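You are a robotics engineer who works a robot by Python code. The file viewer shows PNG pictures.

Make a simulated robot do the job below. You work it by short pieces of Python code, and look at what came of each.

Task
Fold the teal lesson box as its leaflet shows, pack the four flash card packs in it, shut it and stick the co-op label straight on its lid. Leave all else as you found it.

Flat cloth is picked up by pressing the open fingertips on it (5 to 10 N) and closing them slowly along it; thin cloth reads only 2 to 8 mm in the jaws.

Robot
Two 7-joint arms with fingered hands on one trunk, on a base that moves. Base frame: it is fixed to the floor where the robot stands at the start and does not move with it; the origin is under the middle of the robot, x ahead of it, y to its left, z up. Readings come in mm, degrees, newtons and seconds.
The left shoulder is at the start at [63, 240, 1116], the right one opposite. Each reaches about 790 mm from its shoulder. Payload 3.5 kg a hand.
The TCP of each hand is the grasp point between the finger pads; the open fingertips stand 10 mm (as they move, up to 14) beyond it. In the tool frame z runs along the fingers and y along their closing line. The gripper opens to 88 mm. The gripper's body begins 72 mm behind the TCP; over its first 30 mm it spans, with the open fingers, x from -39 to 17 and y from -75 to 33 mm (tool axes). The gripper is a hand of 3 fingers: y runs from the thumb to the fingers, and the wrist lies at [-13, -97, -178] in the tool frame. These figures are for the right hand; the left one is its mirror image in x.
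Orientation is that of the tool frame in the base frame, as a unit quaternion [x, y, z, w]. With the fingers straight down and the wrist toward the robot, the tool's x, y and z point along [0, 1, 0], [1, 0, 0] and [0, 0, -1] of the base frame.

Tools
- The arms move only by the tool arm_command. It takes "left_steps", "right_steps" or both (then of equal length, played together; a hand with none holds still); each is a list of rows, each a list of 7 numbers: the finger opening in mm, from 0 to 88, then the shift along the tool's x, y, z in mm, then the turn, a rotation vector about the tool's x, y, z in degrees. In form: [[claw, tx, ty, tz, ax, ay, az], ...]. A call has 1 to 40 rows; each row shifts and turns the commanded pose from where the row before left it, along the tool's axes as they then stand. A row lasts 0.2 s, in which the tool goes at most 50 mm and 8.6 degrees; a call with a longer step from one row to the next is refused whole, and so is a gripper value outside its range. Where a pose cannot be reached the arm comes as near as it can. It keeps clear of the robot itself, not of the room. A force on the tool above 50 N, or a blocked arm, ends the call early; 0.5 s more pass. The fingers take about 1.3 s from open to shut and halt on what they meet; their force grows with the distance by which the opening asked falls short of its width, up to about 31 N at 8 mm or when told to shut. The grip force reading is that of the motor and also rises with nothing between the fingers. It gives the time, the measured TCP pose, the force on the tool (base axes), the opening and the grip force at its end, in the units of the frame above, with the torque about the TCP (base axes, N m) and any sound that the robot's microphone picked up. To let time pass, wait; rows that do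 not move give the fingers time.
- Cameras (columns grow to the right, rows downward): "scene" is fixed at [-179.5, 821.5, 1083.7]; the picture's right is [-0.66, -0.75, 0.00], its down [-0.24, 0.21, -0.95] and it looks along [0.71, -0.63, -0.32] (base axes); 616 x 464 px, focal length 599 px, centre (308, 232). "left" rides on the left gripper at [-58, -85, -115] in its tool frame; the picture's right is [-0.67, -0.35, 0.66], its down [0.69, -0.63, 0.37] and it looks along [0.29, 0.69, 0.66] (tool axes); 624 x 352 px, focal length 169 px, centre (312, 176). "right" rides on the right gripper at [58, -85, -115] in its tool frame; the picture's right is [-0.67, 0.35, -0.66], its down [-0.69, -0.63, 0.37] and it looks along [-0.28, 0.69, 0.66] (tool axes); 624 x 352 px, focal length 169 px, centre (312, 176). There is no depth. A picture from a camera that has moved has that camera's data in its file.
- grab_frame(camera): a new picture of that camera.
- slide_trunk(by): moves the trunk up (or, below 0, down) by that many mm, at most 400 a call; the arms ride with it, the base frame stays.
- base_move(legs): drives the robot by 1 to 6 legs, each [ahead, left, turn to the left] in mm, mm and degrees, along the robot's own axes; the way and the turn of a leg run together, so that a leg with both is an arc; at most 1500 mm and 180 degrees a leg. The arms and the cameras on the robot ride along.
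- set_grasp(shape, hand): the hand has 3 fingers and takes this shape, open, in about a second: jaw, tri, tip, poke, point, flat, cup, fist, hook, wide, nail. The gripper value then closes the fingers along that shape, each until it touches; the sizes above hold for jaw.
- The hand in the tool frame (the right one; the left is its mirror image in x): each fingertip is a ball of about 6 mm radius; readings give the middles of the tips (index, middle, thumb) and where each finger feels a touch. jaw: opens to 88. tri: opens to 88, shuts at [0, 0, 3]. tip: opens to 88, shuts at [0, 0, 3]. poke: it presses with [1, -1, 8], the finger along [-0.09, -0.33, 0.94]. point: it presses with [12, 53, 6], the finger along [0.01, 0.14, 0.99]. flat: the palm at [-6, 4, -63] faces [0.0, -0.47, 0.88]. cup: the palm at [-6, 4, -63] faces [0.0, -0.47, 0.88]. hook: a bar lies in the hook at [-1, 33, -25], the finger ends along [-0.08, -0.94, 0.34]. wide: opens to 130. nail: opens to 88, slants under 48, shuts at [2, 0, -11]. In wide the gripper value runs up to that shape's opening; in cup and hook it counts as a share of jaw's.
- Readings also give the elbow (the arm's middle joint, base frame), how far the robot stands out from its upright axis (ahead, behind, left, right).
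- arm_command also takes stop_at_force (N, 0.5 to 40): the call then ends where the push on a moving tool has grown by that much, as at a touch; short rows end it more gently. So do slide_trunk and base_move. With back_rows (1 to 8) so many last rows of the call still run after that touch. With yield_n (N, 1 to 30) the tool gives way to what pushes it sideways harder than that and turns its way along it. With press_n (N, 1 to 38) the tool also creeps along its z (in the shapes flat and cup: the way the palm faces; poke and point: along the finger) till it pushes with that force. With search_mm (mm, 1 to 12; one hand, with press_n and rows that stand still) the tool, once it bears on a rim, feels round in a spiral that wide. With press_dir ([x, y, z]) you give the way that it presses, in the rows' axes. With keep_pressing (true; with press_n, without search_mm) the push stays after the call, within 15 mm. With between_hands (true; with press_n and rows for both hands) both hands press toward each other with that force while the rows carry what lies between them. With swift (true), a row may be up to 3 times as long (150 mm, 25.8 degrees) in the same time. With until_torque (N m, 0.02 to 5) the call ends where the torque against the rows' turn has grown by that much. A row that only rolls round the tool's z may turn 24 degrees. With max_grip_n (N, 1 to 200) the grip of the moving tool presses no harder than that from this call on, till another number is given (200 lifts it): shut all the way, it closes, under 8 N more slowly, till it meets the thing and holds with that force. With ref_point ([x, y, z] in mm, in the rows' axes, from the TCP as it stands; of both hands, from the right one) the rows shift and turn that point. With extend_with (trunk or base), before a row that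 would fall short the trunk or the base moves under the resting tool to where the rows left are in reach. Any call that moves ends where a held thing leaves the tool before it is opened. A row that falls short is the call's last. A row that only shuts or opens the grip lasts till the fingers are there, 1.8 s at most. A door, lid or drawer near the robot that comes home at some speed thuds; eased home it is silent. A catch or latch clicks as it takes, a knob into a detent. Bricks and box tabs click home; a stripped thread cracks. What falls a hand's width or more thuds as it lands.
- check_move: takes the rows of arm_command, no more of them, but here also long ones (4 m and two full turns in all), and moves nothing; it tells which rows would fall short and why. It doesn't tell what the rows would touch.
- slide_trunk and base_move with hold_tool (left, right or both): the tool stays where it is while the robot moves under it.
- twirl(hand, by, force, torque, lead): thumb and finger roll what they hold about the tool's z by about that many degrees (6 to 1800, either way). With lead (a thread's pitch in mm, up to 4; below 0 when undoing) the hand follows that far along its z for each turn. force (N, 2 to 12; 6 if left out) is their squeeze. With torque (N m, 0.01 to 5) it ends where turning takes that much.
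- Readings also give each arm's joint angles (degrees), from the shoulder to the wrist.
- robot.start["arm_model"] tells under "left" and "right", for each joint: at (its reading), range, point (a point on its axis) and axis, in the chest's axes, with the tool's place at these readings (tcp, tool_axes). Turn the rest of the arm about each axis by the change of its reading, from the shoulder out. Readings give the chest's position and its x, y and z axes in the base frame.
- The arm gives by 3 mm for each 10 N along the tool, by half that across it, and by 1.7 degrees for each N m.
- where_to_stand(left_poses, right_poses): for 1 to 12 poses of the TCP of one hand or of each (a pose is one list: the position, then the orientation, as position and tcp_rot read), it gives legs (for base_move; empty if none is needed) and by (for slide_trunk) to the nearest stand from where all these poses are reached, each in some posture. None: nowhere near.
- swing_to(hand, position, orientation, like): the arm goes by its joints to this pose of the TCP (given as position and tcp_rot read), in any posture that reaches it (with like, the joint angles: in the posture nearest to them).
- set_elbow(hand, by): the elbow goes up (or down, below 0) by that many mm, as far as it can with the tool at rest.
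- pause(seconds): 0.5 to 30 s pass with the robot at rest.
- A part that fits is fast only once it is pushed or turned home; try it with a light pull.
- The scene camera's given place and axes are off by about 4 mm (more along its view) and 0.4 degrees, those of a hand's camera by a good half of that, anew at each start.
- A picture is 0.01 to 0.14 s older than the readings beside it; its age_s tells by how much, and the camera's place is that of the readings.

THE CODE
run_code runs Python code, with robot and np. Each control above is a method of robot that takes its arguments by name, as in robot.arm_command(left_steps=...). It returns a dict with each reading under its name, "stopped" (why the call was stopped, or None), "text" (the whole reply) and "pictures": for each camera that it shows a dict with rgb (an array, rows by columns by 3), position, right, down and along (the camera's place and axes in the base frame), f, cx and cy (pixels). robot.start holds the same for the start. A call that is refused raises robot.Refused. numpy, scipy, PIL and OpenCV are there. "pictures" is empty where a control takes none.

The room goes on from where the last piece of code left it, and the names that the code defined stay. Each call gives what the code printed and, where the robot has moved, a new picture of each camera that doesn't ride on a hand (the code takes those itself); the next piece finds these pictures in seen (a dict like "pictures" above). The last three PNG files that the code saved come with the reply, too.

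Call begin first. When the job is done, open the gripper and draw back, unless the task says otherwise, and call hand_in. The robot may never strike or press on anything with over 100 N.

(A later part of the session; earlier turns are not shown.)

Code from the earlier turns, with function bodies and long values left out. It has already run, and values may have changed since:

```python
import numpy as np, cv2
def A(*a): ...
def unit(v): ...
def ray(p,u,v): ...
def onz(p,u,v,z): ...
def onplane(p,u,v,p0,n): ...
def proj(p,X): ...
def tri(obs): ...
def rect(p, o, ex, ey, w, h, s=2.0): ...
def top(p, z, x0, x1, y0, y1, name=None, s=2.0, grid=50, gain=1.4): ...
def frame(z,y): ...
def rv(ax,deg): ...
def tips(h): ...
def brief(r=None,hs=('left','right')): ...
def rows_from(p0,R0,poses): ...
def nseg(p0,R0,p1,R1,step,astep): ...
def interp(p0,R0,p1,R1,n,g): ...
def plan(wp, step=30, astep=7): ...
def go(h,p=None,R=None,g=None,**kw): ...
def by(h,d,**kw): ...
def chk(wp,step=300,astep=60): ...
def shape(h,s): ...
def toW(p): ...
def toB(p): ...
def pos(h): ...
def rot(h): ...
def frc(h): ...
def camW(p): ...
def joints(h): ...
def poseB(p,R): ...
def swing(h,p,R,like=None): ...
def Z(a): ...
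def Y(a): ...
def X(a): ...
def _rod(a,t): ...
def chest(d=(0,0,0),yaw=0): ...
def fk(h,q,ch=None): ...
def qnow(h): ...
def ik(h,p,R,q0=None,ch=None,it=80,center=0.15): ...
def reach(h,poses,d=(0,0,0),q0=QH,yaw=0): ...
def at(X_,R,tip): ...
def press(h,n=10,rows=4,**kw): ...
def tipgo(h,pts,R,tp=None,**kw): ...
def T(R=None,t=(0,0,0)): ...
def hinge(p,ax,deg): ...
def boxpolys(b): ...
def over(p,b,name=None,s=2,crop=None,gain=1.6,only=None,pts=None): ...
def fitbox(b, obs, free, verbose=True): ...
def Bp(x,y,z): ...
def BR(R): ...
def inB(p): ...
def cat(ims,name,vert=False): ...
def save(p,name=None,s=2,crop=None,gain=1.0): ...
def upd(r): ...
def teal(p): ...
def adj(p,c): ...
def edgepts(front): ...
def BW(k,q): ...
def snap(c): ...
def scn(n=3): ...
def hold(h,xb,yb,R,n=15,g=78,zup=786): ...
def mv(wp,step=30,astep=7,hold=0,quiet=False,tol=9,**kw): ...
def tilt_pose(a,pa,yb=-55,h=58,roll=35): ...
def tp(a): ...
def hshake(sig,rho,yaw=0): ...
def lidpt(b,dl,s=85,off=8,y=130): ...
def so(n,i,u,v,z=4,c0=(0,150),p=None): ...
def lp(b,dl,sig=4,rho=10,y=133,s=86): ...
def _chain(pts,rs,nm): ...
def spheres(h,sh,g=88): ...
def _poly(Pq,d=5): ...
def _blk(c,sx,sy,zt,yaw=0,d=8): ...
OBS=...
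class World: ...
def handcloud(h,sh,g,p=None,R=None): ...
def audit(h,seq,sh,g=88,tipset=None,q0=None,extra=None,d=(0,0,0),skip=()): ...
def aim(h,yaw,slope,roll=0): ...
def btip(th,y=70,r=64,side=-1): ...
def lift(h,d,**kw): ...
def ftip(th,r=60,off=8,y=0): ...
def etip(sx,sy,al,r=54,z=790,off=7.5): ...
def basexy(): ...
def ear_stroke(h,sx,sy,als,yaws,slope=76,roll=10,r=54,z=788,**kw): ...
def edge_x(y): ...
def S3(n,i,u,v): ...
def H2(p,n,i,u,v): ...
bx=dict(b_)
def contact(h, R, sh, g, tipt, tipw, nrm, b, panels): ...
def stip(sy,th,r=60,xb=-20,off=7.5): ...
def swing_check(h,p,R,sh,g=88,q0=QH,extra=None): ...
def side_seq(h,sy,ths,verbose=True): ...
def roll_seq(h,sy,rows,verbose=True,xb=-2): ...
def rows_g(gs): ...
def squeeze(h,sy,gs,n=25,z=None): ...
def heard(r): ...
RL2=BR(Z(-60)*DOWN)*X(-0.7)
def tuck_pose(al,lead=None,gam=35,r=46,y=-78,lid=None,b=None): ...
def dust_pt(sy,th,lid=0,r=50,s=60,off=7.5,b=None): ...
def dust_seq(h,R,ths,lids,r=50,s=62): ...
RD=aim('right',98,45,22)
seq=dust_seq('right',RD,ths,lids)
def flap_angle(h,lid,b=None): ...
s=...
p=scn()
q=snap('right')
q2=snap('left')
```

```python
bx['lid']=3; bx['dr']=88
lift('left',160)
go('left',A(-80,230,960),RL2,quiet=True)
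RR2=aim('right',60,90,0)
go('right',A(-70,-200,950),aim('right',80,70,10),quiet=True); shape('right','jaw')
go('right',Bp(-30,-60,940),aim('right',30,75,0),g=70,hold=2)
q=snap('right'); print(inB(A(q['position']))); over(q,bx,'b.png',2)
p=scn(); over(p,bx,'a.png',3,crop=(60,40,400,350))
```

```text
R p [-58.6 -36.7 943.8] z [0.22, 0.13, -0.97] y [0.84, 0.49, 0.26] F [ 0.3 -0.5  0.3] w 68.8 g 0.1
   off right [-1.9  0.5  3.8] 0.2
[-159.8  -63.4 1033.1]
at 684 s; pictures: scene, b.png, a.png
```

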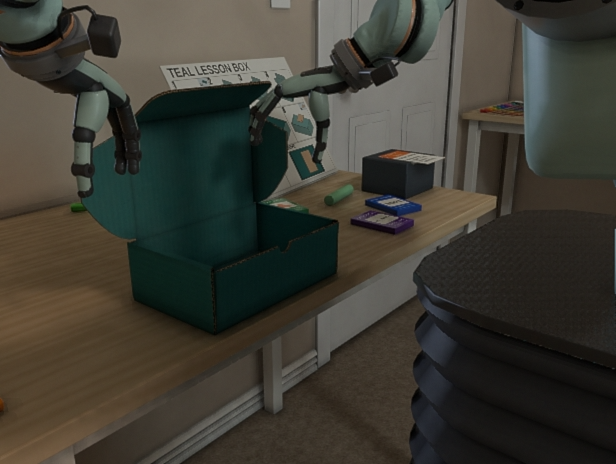

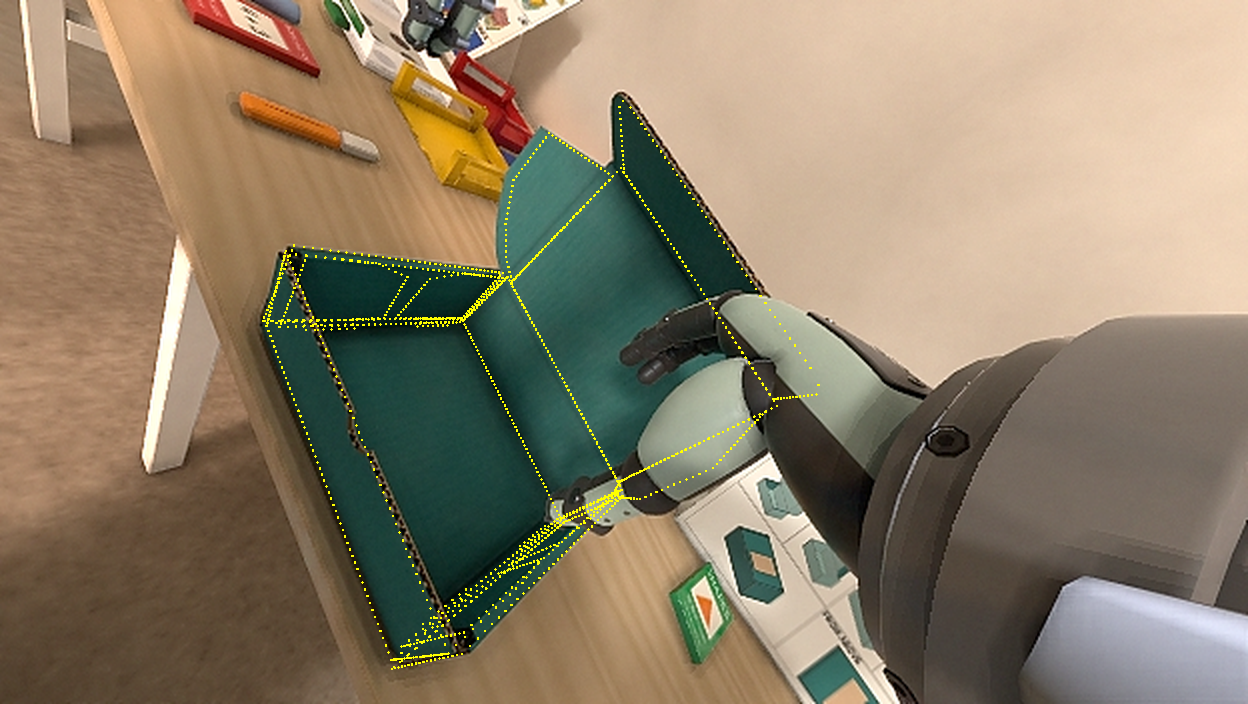

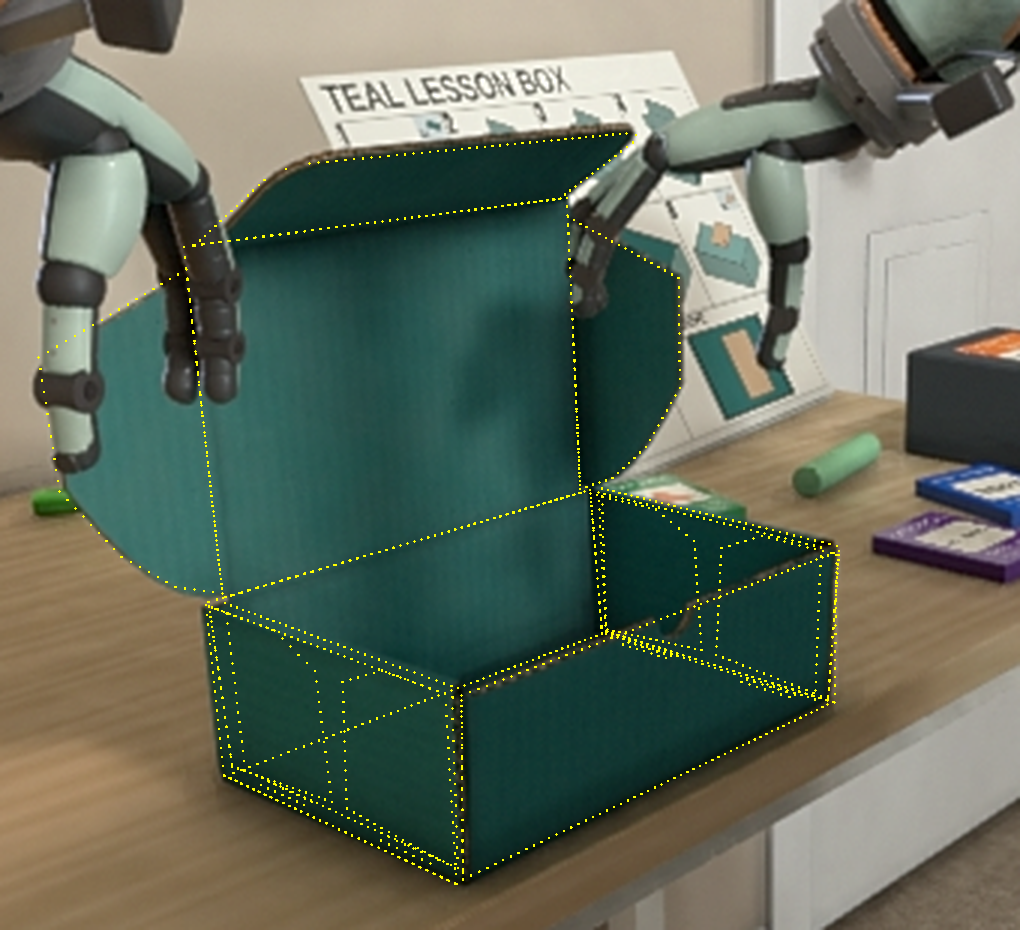

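```python
audit('right',[(Bp(-22,-30,z),RR2,bx) for z in (930,875,820,786,770)],'jaw',70,q0=qnow('right'))
LD=aim('left',-98,45,22)
lidsL=[3,3,12,12,7,4,3,1]
seqL=dust_seq('left',LD,[-12,4,22,45,70,90,105,118],lidsL); seqL[0]=(seqL[0][0],seqL[0][1],bx)
preL=[(A(-20,290,960),LD,bx),(seqL[0][0]+A(0,55,30),LD,bx)]
audit('left',preL+seqL,'point',88,q0=qnow('left'))
chk({'left':[(s[0],s[1]) for s in preL+seqL]})
print(OBS.keys())
```

```text
[-49  -7 930] q [ 85  48 -77 109  85 -56  40] err 0 0 elbz 1148 (23.0, 'palm', 'tuck')
[-49  -7 875] q [ 67  41 -64 106  78 -65  35] err 0 0 elbz 1056 (29.0, 'flange', 'tuck')
[-49  -7 820] q [ 57  36 -61 101  71 -65  29] err 0 0 elbz 1004 (19.0, 'flange', 'dr')
[-49  -7 786] q [ 52  33 -59  97  67 -63  24] err 0 0 elbz 978 (16.0, 'index', 'base')
[-49  -7 770] q [ 50  32 -58  95  66 -62  21] err 0 0 elbz 967 (-0.0, 'index', 'base')
[-20 290 960] q [  35   42    8   69  157 -119  -21] err 0 0 elbz 971 (89.0, 'index', 'dl')
[ 67 270 893] q [  68   31   70    8   82 -135  -46] err 5 1 elbz 1059 (35.0, 'index', 'dl')
[ 67 215 863] q [  66   24   62   11   86 -129  -50] err 0 0 elbz 1037 (12.0, 'thumb', 'dl')
[ 53 218 863] q [  67   27   65    5   81 -128  -53] err 5 1 elbz 1046 (2.0, 'index', 'dl')
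[ 27 216 861] q [  66   27   66    5   84 -133  -51] err 15 4 elbz 1039 (2.0, 'index', 'dl')
[  9 208 858] q [  65   26   66    5   86 -136  -49] err 24 7 elbz 1033 (2.0, 'index', 'dl')
[  0 191 861] q [  65   25   65    5   88 -137  -49] err 31 9 elbz 1031 (2.0, 'index', 'dl')
[ -2 174 863] q [  65   23   64    5   88 -136  -49] err 35 10 elbz 1030 (2.0, 'index', 'dl')
[ -1 161 864] q [  66   22   63    5   87 -134  -50] err 36 10 elbz 1030 (2.0, 'index', 'dl')
[  4 150 865] q [  67   21   62    5   87 -132  -51] err 36 10 elbz 1031 (2.0, 'index', 'dl')
left hand would fall short: row 2 (row 2: the arm is stretched; short by 9.0 mm and 0.0 degrees; another posture of the arm reaches the last pose; with extend_with the robot looks for a place from which the rows are in reach)
left fingertips at the last pose, as now bent (base frame): [[458.0, 497.0, 891.0], [472.0, 501.0, 887.0], [432.0, 552.0, 837.0]]
dict_keys(['tray', 'marker', 'blue lid', 'label block', 'leaflet', 'purple', 'green', 'blue', 'gchalk', 'red', 'bchalk'])
at 684 s; pictures: scene
```

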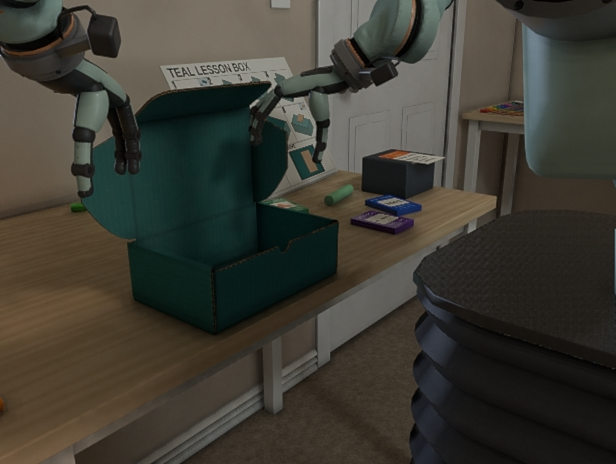

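```python
print(qnow('left'), qnow('right'))
for yaw,sl,ro,q0 in [(-98,45,22,[63,39,-61,34,-45,91,60]),(-100,60,30,qnow('left')),(-105,55,45,qnow('left')),(-90,75,0,qnow('left'))]:
    print(yaw,sl,ro)
    R=aim('left',yaw,sl,ro)
    sq=dust_seq('left',R,[-12,4,22,70,105,124],[3,3,12,7,3,1]); sq[0]=(sq[0][0],sq[0][1],bx)
    audit('left',[(sq[0][0]+A(-40,75,80),R,bx)]+sq,'point',88,q0=q0)
```

```text
[ 88.6  92.6 -90.9 122.6 117.9 -39.4 -10.9] [ 108.6   51.8 -110.1  129.4   38.4  -62.   123.1]
-98 45 22
[ 27 290 943] q [ 58  61 -57  49 -45 101  60] err 0 0 elbz 1079 (57.0, 'index', 'dl')
[ 67 215 863] q [ 66  34 -62  11 -55 113  44] err 0 0 elbz 1037 (12.0, 'thumb', 'dl')
[ 53 218 863] q [ 60  43 -58  32 -49 100  54] err 0 0 elbz 1032 (2.0, 'index', 'dl')
[ 27 216 861] q [ 54  50 -57  48 -45  90  59] err 0 0 elbz 1030 (2.0, 'index', 'dl')
[  0 191 861] q [ 49  54 -56  64 -40  78  65] err 0 0 elbz 1028 (2.0, 'index', 'dl')
[ -1 161 864] q [ 50  54 -57  68 -38  71  69] err 0 0 elbz 1027 (2.0, 'index', 'dl')
[  6 145 865] q [ 52  52 -58  68 -38  69  70] err 0 0 elbz 1026 (2.0, 'index', 'dl')
-100 60 30
[ 22 298 955] q [  44   46    0   65  143 -114  -20] err 0 0 elbz 1005 (57.0, 'index', 'dl')
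[ 62 223 875] q [  49   28    6   52  122 -111  -30] err 0 0 elbz 975 (9.0, 'thumb', 'dl')
[ 48 226 875] q [  45   31    3   58  125 -109  -29] err 0 0 elbz 966 (2.0, 'index', 'dl')
[ 23 224 873] q [  39   34   -1   68  128 -104  -28] err 0 0 elbz 954 (2.0, 'index', 'dl')
[ -4 199 872] q [ 33  36  -5  79 127 -96 -26] err 0 0 elbz 942 (2.0, 'index', 'dl')
[ -6 169 876] q [ 34  35  -8  82 124 -92 -24] err 0 0 elbz 939 (2.0, 'index', 'dl')
[  1 153 877] q [ 36  33  -9  82 122 -90 -24] err 0 0 elbz 939 (2.0, 'index', 'dl')
-105 55 45
[ 12 294 954] q [  39   45    3   70  140 -109   -9] err 0 0 elbz 991 (57.0, 'index', 'dl')
[ 52 219 874] q [  44   29    6   58  122 -106  -20] err 0 0 elbz 959 (6.0, 'thumb', 'dl')
[ 38 222 874] q [  41   31    4   63  124 -104  -18] err 0 0 elbz 953 (2.0, 'index', 'dl')
[ 13 221 872] q [  35   34    1   72  126 -100  -17] err 0 0 elbz 942 (2.0, 'index', 'dl')
[-14 196 872] q [ 30  35  -4  83 125 -92 -15] err 0 0 elbz 932 (2.0, 'index', 'dl')
[-16 166 875] q [ 30  34  -7  86 121 -87 -14] err 0 0 elbz 930 (2.0, 'index', 'dl')
[ -9 150 877] q [ 32  33  -8  86 119 -86 -13] err 0 0 elbz 930 (2.0, 'index', 'dl')
-90 75 0
[ 42 302 966] q [  57   51  -16   57  147 -122  -36] err 0 0 elbz 1060 (57.0, 'index', 'dl')
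[ 82 227 886] q [  60   30   -2   42  120 -120  -46] err 0 0 elbz 1024 (15.0, 'index', 'dl')
[ 68 230 887] q [  56   34   -7   50  125 -117  -44] err 0 0 elbz 1014 (1.0, 'index', 'dl')
[ 43 229 884] q [  50   39  -13   62  130 -111  -42] err 0 0 elbz 1001 (2.0, 'index', 'dl')
[ 15 204 884] q [  45   42  -18   74  130 -103  -39] err 0 0 elbz 992 (2.0, 'index', 'dl')
[ 14 174 888] q [ 46  41 -20  77 127 -99 -37] err 0 0 elbz 990 (2.0, 'index', 'dl')
[ 21 158 889] q [ 48  38 -21  76 126 -98 -36] err 0 0 elbz 990 (2.0, 'index', 'dl')
at 684 s; pictures: none, as the robot has not moved
```

```python
LD=aim('left',-100,60,30)
seqL=dust_seq('left',LD,[-12,4,22,45,70,90,105,118],lidsL); seqL[0]=(seqL[0][0],seqL[0][1],bx)
preL=[(A(-20,290,960),LD,bx),(seqL[0][0]+A(0,55,30),LD,bx)]
chk({'left':[(s[0],s[1]) for s in preL+seqL]})
go('right',Bp(-24,-30,915),RR2,g=70,quiet=True)
hold('right',-22,-30,RR2,n=14,g=70)
go('left',preL[0][0],LD,g=88,quiet=True); shape('left','point')
go('left',preL[1][0],LD,quiet=True); go('left',seqL[0][0],LD,hold=2,step=15)
print(inB(tips('left')), qnow('left'))
p=scn(); over(p,bx,'a.png',3,crop=(0,40,400,350))
q=snap('right'); over(q,bx,'b.png',2)
```

```text
every row is in reach
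left fingertips at the last pose, as now bent (base frame): [[456.0, 500.0, 893.0], [470.0, 506.0, 889.0], [422.0, 565.0, 857.0]]
STOPPED: stopped in row 6 (right hand): the force on the tool changed by as much as was asked; the commanded pose now lies on the row's line, as far along as the tool got
   right_touch : [None, [-7.1, 42.0, 9.6], None]
R p [-49.1  -7.8 774.9] z [-0.0, -0.01, -1.0] y [0.5, 0.87, -0.01] F [1.1 0.5 0.2] w 68.6 g 0.0
   off right [-0.3 -0.7 14.9] 0.0
   right_touch : [None, [-8.2, 41.7, 8.8], [3.4, -45.7, 7.9]]
R p [-48.9  -6.4 772.1] z [0.01, 0.0, -1.0] y [0.5, 0.87, 0.01] F [-2.   0.4 15.9] w 67.9 g 0.2
[[ -5.2   8.8 769.3]
 [  5.5   0.9 770.7]
 [-42.8 -65.9 769.9]]
   right_touch : [[8.0, 42.8, 9.0], [-7.6, 41.2, 9.3], [1.4, -43.5, 8.7]]
L p [ 61.4 224.7 872.4] z [-0.08, -0.49, -0.86] y [0.37, -0.82, 0.44] F [-0.1  0.2  0.4] w 0.0 g 0.1
   off left [-0.5  2.  -2.1] 0.1
[[ 96.9 154.2 898. ]
 [ 99.1 232.  909.7]
 [ 87.3 187.3 907.7]] [ 50.   42.3 -22.8  53.5 142.  -92.4 -41.2]
at 698 s; pictures: scene, a.png, b.png
```

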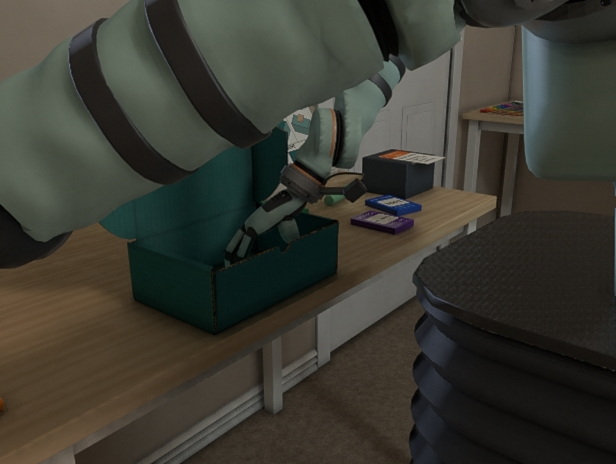

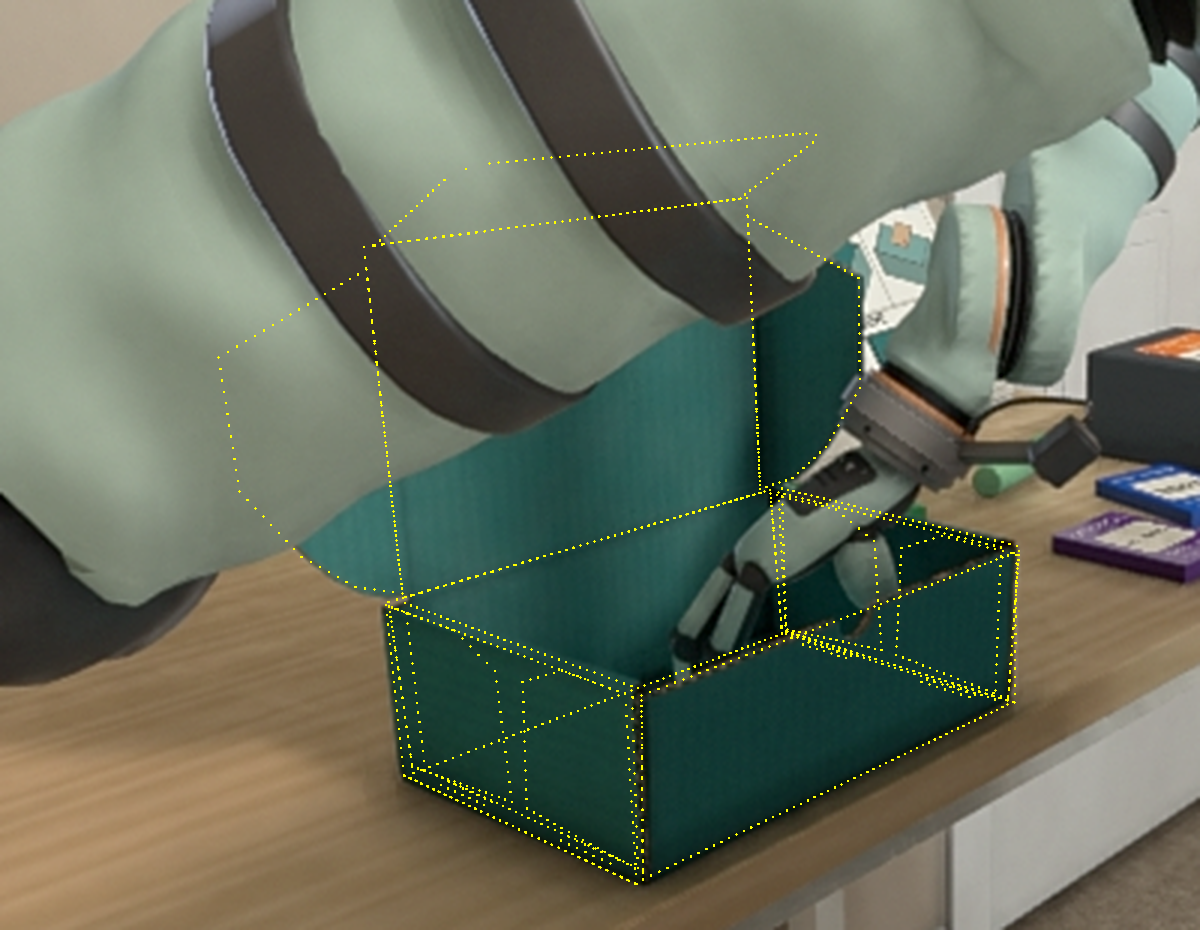

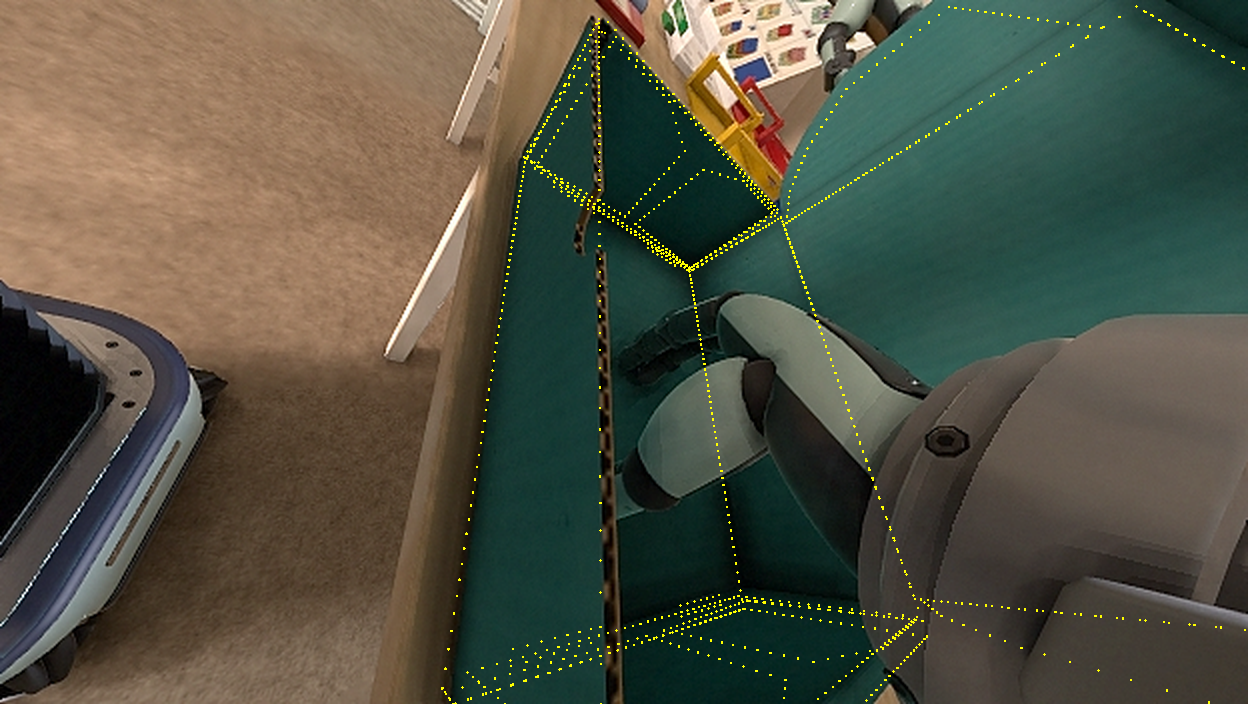

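```python
audit('right',[(pos('right')+A(0,0,20),rot('right'),{**bx,'lid':l}) for l in (3,10,16)],'jaw',70,q0=qnow('right'))
for i,s in enumerate(seqL[1:]):
    go('left',s[0],LD,step=6,hold=1); print(flap_angle('left',6))
    if i==2: q=snap('right'); over(q,s[2],'c.png',2)
q=snap('right'); over(q,s[2],'b.png',2)
q=snap('left'); over(q,s[2],'a.png',2)
```

```text
[-48  -8 792] q [ 65  39 -75  98  67 -51  32] err 0 0 elbz 1034 (18.0, 'wrist', 'dr')
[-48  -8 792] q [ 56  35 -62  98  68 -61  27] err 0 0 elbz 992 (5.0, 'wrist', 'dr')
[-48  -8 792] q [ 54  34 -59  98  68 -64  26] err 0 0 elbz 982 (-3.0, 'wrist', 'dr')
   right_touch : [None, [-6.9, 40.7, 9.2], [2.2, -44.0, 8.8]]
L p [ 48.  225.4 873.8] z [-0.09, -0.49, -0.87] y [0.37, -0.83, 0.43] F [-0.6  0.4  0.3] w 0.0 g 0.1
(np.float64(1.8), np.float64(49.7))
   left_touch : [[-15.1, 52.4, 0.5], None, None]
   right_touch : [None, [-6.3, 40.9, 9.2], [2.2, -44.3, 9.0]]
L p [ 23.9 224.  874.2] z [-0.08, -0.5, -0.86] y [0.37, -0.82, 0.43] F [ 1.7  0.7 -1. ] w 0.0 g 0.0
(np.float64(27.8), np.float64(50.9))
   left_touch : [[-15.3, 57.2, 5.1], None, None]
   right_touch : [None, [-7.6, 40.3, 9.0], [2.2, -45.6, 8.7]]
L p [  4.5 216.4 870.7] z [-0.08, -0.49, -0.87] y [0.37, -0.82, 0.44] F [ 2.8  1.6 -0.5] w 0.0 g 0.1
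(np.float64(49.4), np.float64(55.1))
   left_touch : [[-15.8, 55.9, 4.6], None, None]
   right_touch : [None, [-7.0, 40.4, 8.6], [2.0, -45.7, 8.9]]
L p [ -3.7 197.6 871.4] z [-0.09, -0.49, -0.87] y [0.36, -0.83, 0.43] F [ 1.2  2.5 -0.6] w 80.5 g 0.1
(np.float64(71.8), np.float64(51.4))
   left_touch : [[-15.2, 58.4, 3.9], None, None]
   right_touch : [None, [-6.7, 39.9, 9.0], [1.7, -44.3, 8.7]]
L p [ -6.8 182.5 874.8] z [-0.09, -0.5, -0.86] y [0.37, -0.82, 0.43] F [0.6 2.  1. ] w 0.0 g 0.0
(np.float64(91.3), np.float64(46.8))
   left_touch : [[-8.3, 58.2, 4.0], None, None]
   right_touch : [None, [-7.8, 39.8, 7.8], [1.7, -44.9, 9.0]]
L p [ -5.9 170.4 876.5] z [-0.08, -0.49, -0.87] y [0.37, -0.82, 0.43] F [-0.3  2.3  0.4] w 80.7 g 0.0
(np.float64(104.5), np.float64(48.4))
   left_touch : [[-9.1, 58.2, 4.4], None, None]
   right_touch : [None, [-6.9, 40.0, 8.3], [2.1, -45.0, 9.0]]
L p [ -3.8 156.9 877. ] z [-0.08, -0.49, -0.87] y [0.36, -0.82, 0.43] F [-0.7  3.3  0.5] w 0.0 g 0.0
   off left [-2.8 -1.3 -0.2] 0.2
(np.float64(121.9), np.float64(49.8))
at 707 s; pictures: scene, c.png, b.png, a.png
```

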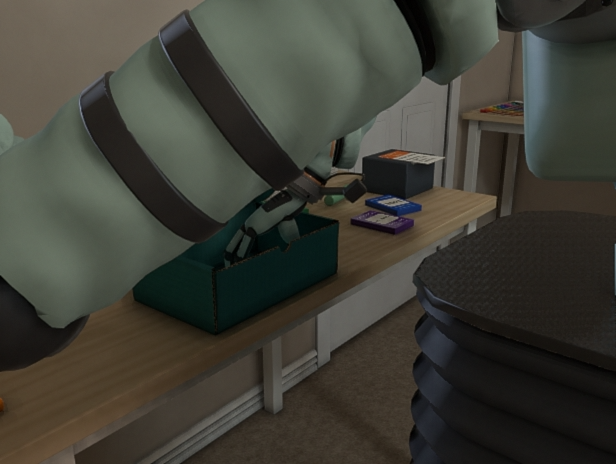

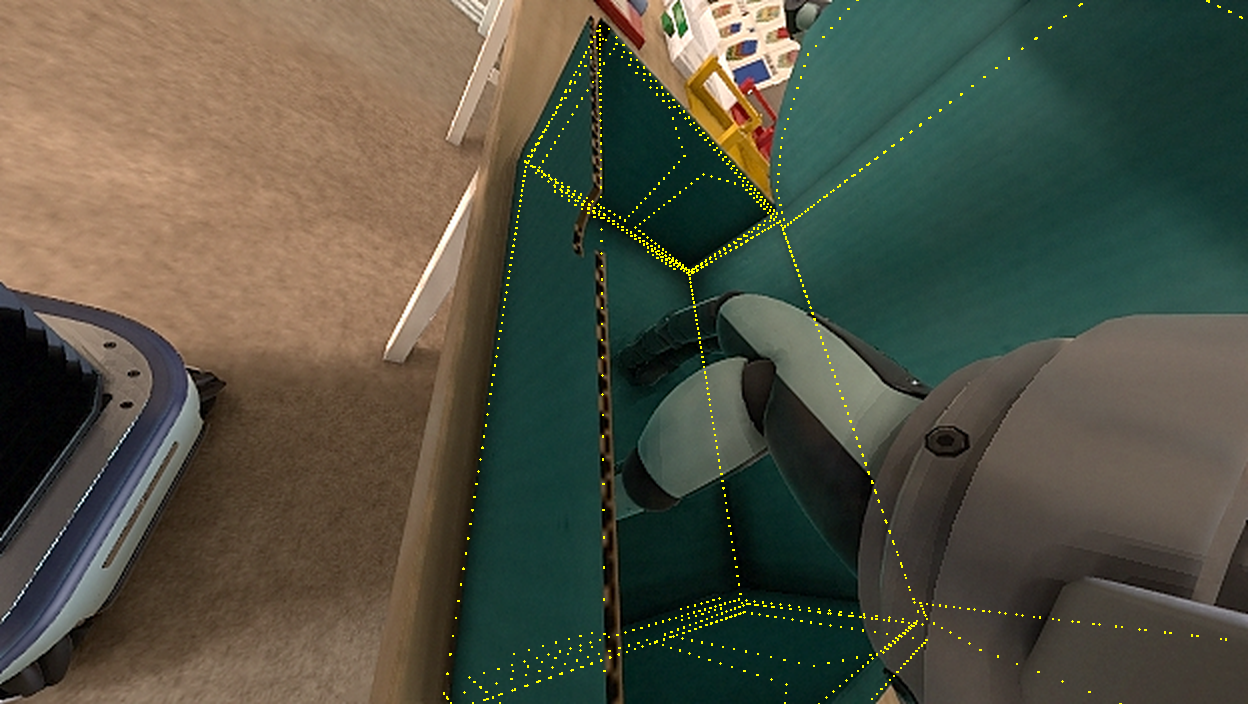

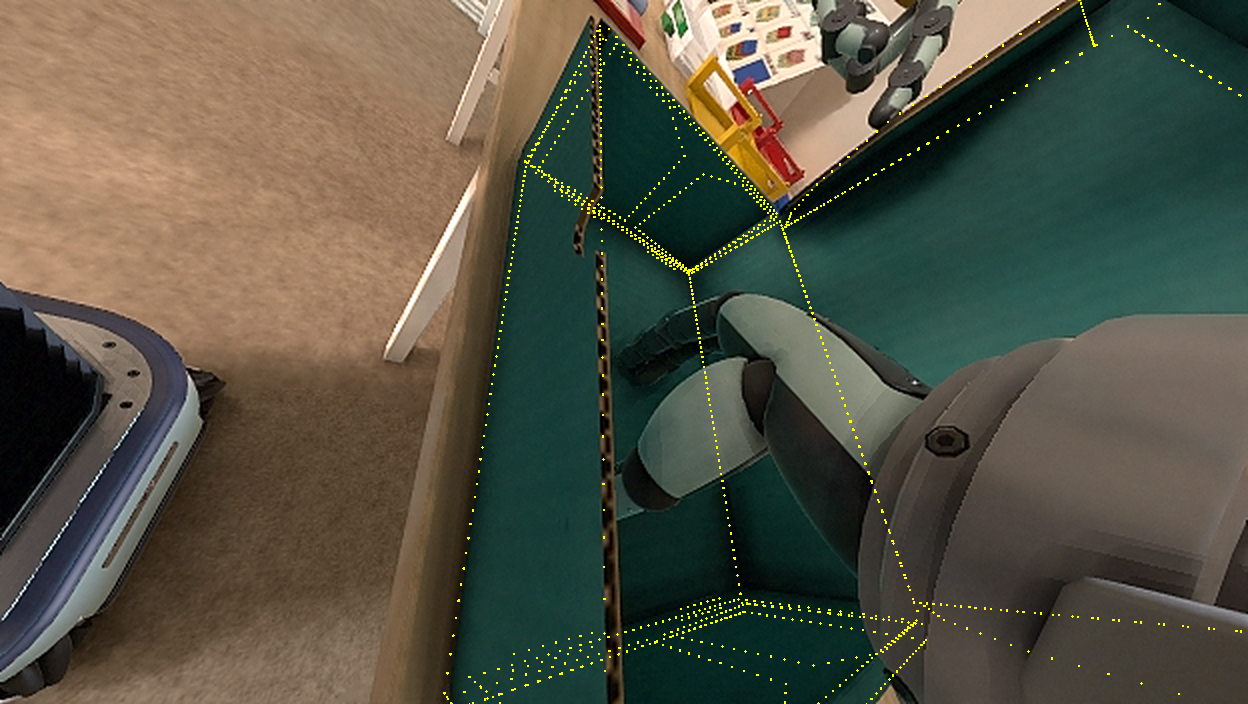

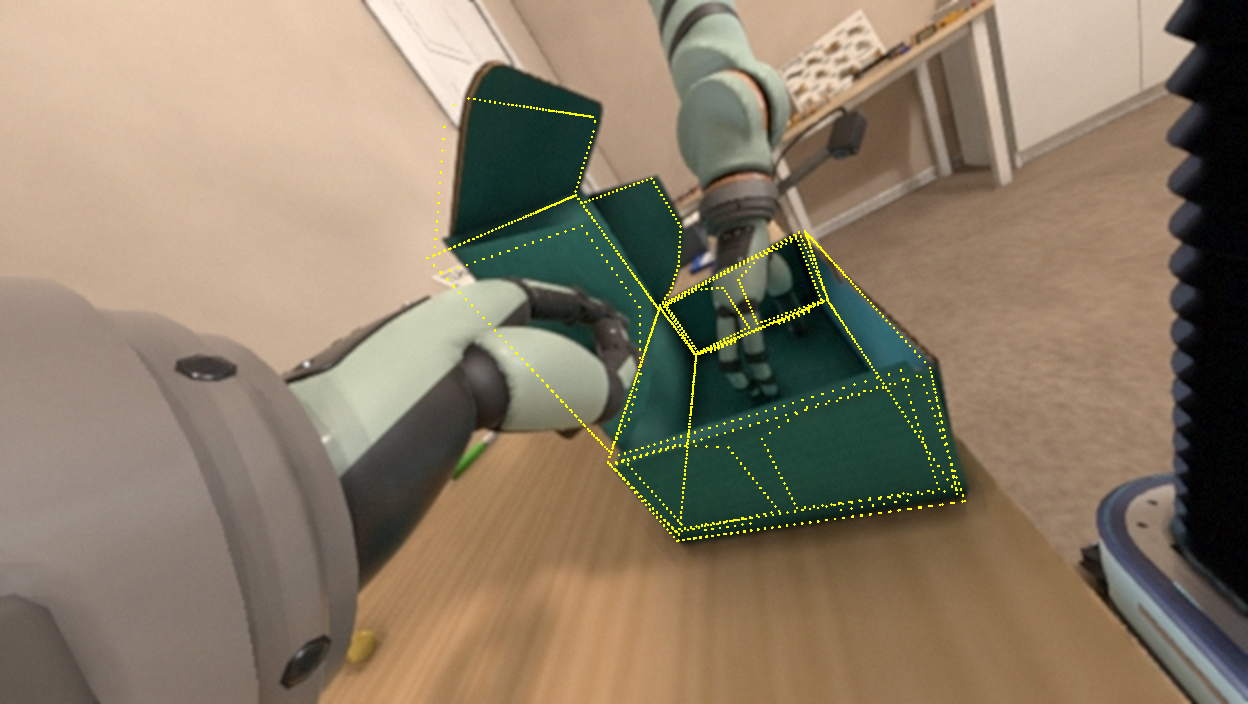

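```python
s=dust_seq('left',LD,[124],[1])[0]; go('left',s[0]+A(0,-0.5,0),LD,step=4,hold=2); print(flap_angle('left',5))
if flap_angle('left',5)[0]<126:
    go('left',s[0]+A(1,-3,0),LD,step=4,hold=2); print(flap_angle('left',5))
for th,l in [(105,3),(85,3),(65,3)]:
    s=dust_seq('left',LD,[th],[l])[0]; go('left',s[0],LD,step=8,quiet=True)
go('left',pos('left')+A(-30,30,20),LD,hold=2)
bx['dl']=88
q=snap('right'); over(q,bx,'b.png',2)
q=snap('left'); over(q,bx,'a.png',2)
```

```text
left_touch : [[-8.8, 58.0, 4.4], None, None]
   right_touch : [None, [-7.3, 40.4, 9.0], [2.2, -44.9, 8.9]]
L p [  3.2 154.  877.3] z [-0.08, -0.49, -0.87] y [0.36, -0.82, 0.43] F [-0.9  2.8  1.7] w 0.0 g 0.0
   off left [2.2 1.2 0.2] 0.2
(np.float64(127.0), np.float64(45.4))
   right_touch : [None, [-7.3, 40.3, 8.6], [1.9, -44.8, 9.2]]
L p [-30.9 236.6 897.7] z [-0.08, -0.49, -0.87] y [0.37, -0.82, 0.43] F [0.5 0.3 0.7] w 80.8 g 0.1
   off left [-1.6  0.4  2. ] 0.1
at 712 s; pictures: scene, b.png, a.png
```

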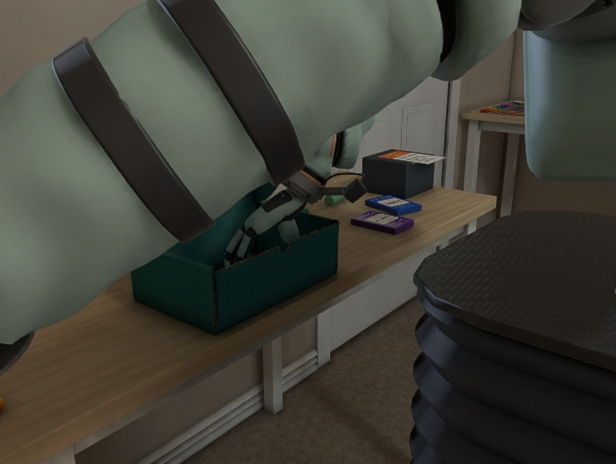

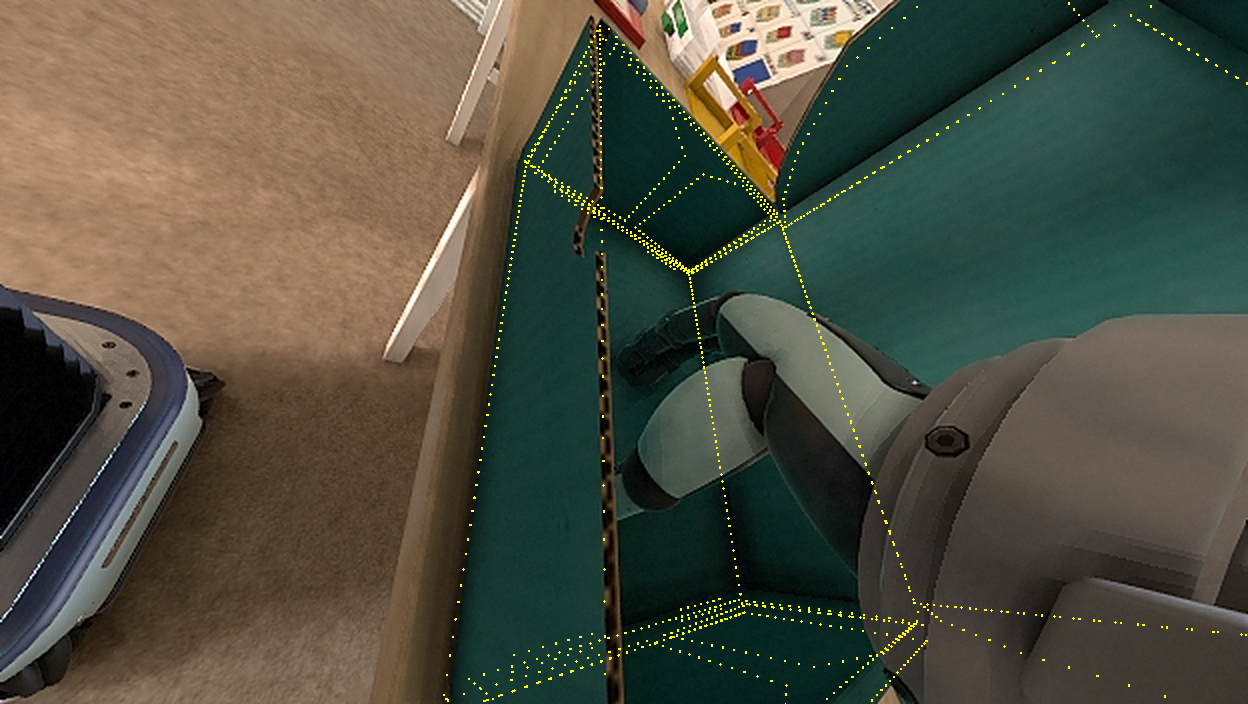

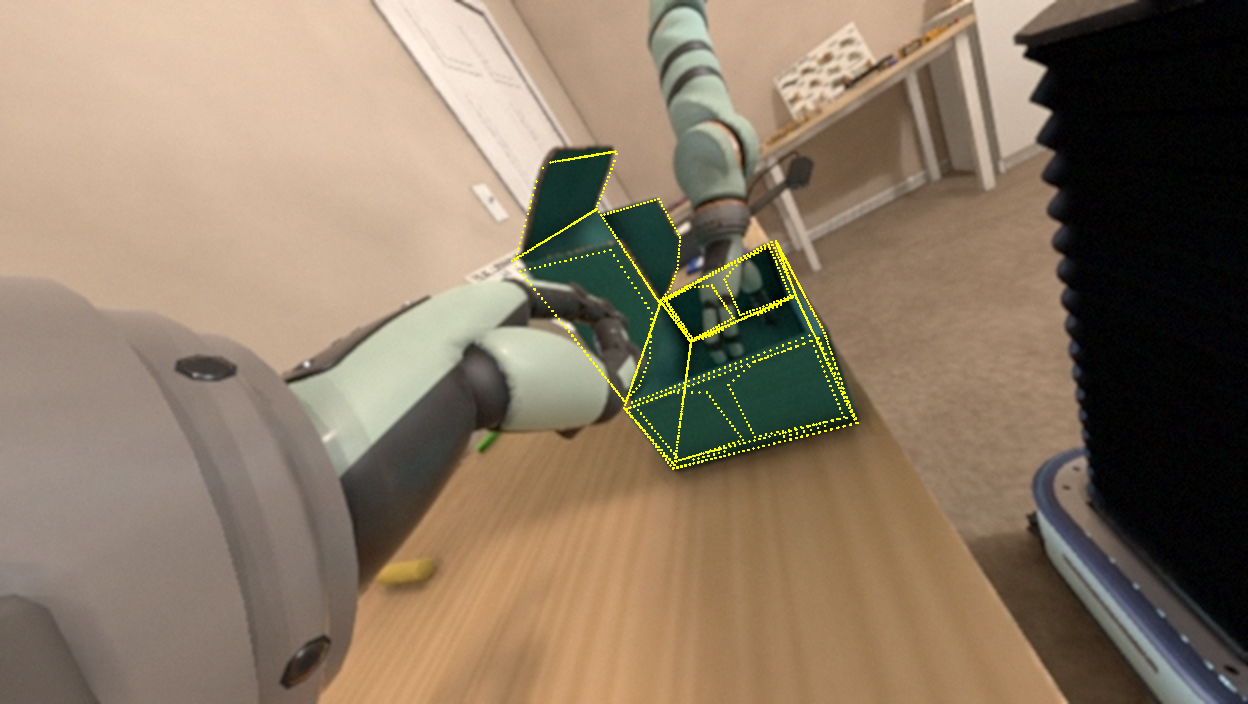

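```python
lift('right',140)
go('left',A(-70,300,990),aim('left',-50,80,0),quiet=True); shape('left','jaw')
def campose(h,C,R):
    return A(C)-R.apply([58 if h=='right' else -58,-85,-115])
Rv=aim('right',10,45,0)
p1=campose('right',Bp(-190,-106,930),Rv); p2=campose('right',Bp(-190,106,930),Rv)
print(p1,p2)
audit('right',[(p1,Rv,bx),(p2,Rv,bx)],'jaw',70,q0=qnow('right'))
chk({'right':[(A(-80,-60,930),aim('right',40,70,0)),(p1,Rv),(p2,Rv)]})
```

```text
STOPPED: stopped in row 3 (right hand): the held thing left the tool; the commanded pose is now the measured one
R p [-47.1  -7.7 797.2] z [0.0, -0.0, -1.0] y [0.5, 0.87, -0.0] F [ 0.4 -0.3  0.1] w 71.8 g 0.1
   off right [   2.2   -1.1 -115.3] 0.4
[ -66.9 -115.8  908.8] [-68.   96.2 908.8]
[ -67 -116  909] q [ 12  33 -40 134 -17 -65  76] err 0 0 elbz 888 (25.0, 'index', 'dr')
[-68  96 909] q [ 26  -2 -57 106 -31 -79  80] err 0 0 elbz 866 (28.0, 'index', 'dl')
every row is in reach
right fingertips at the last pose, as now bent (base frame): [[410.0, 475.0, 935.0], [414.0, 461.0, 936.0], [356.0, 452.0, 877.0]]
at 716 s; pictures: scene
```

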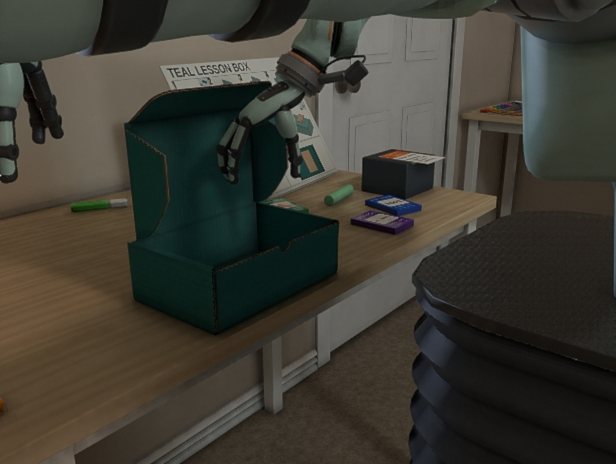

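```python
ps0=scn()
mv({'right':[(A(-80,-60,930),aim('right',40,70,0),70),(p1+A(-8,0,0),Rv,70)]},hold=2)
qa=snap('right'); print(inB(A(qa['position'])))
go('right',p2+A(-8,0,0),Rv,hold=2)
qb=snap('right'); print(inB(A(qb['position'])))
over(qa,bx,'a.png',2.5,only=['dr','dl','lid','ir','il','f']); over(qb,bx,'b.png',2.5,only=['dr','dl','lid','ir','il','f']); over(ps0,bx,'c.png',4,crop=(110,70,350,340))
```

```text
R p [ -76.9 -118.1  907.7] z [0.7, 0.13, -0.71] y [0.69, 0.13, 0.71] F [0.3 0.1 0. ] w 71.9 g 0.0
   off right [-2.  -2.3 -1.1] 0.2
[-202.6 -108.2  930. ]
R p [-73.7  98.3 910.7] z [0.7, 0.12, -0.71] y [0.7, 0.13, 0.71] F [ 0.5  0.8 -0.1] w 71.9 g 0.0
   off right [2.3 2.1 1.9] 0.1
[-199.3  108.5  931.5]
at 722 s; pictures: scene, a.png, b.png, c.png
```

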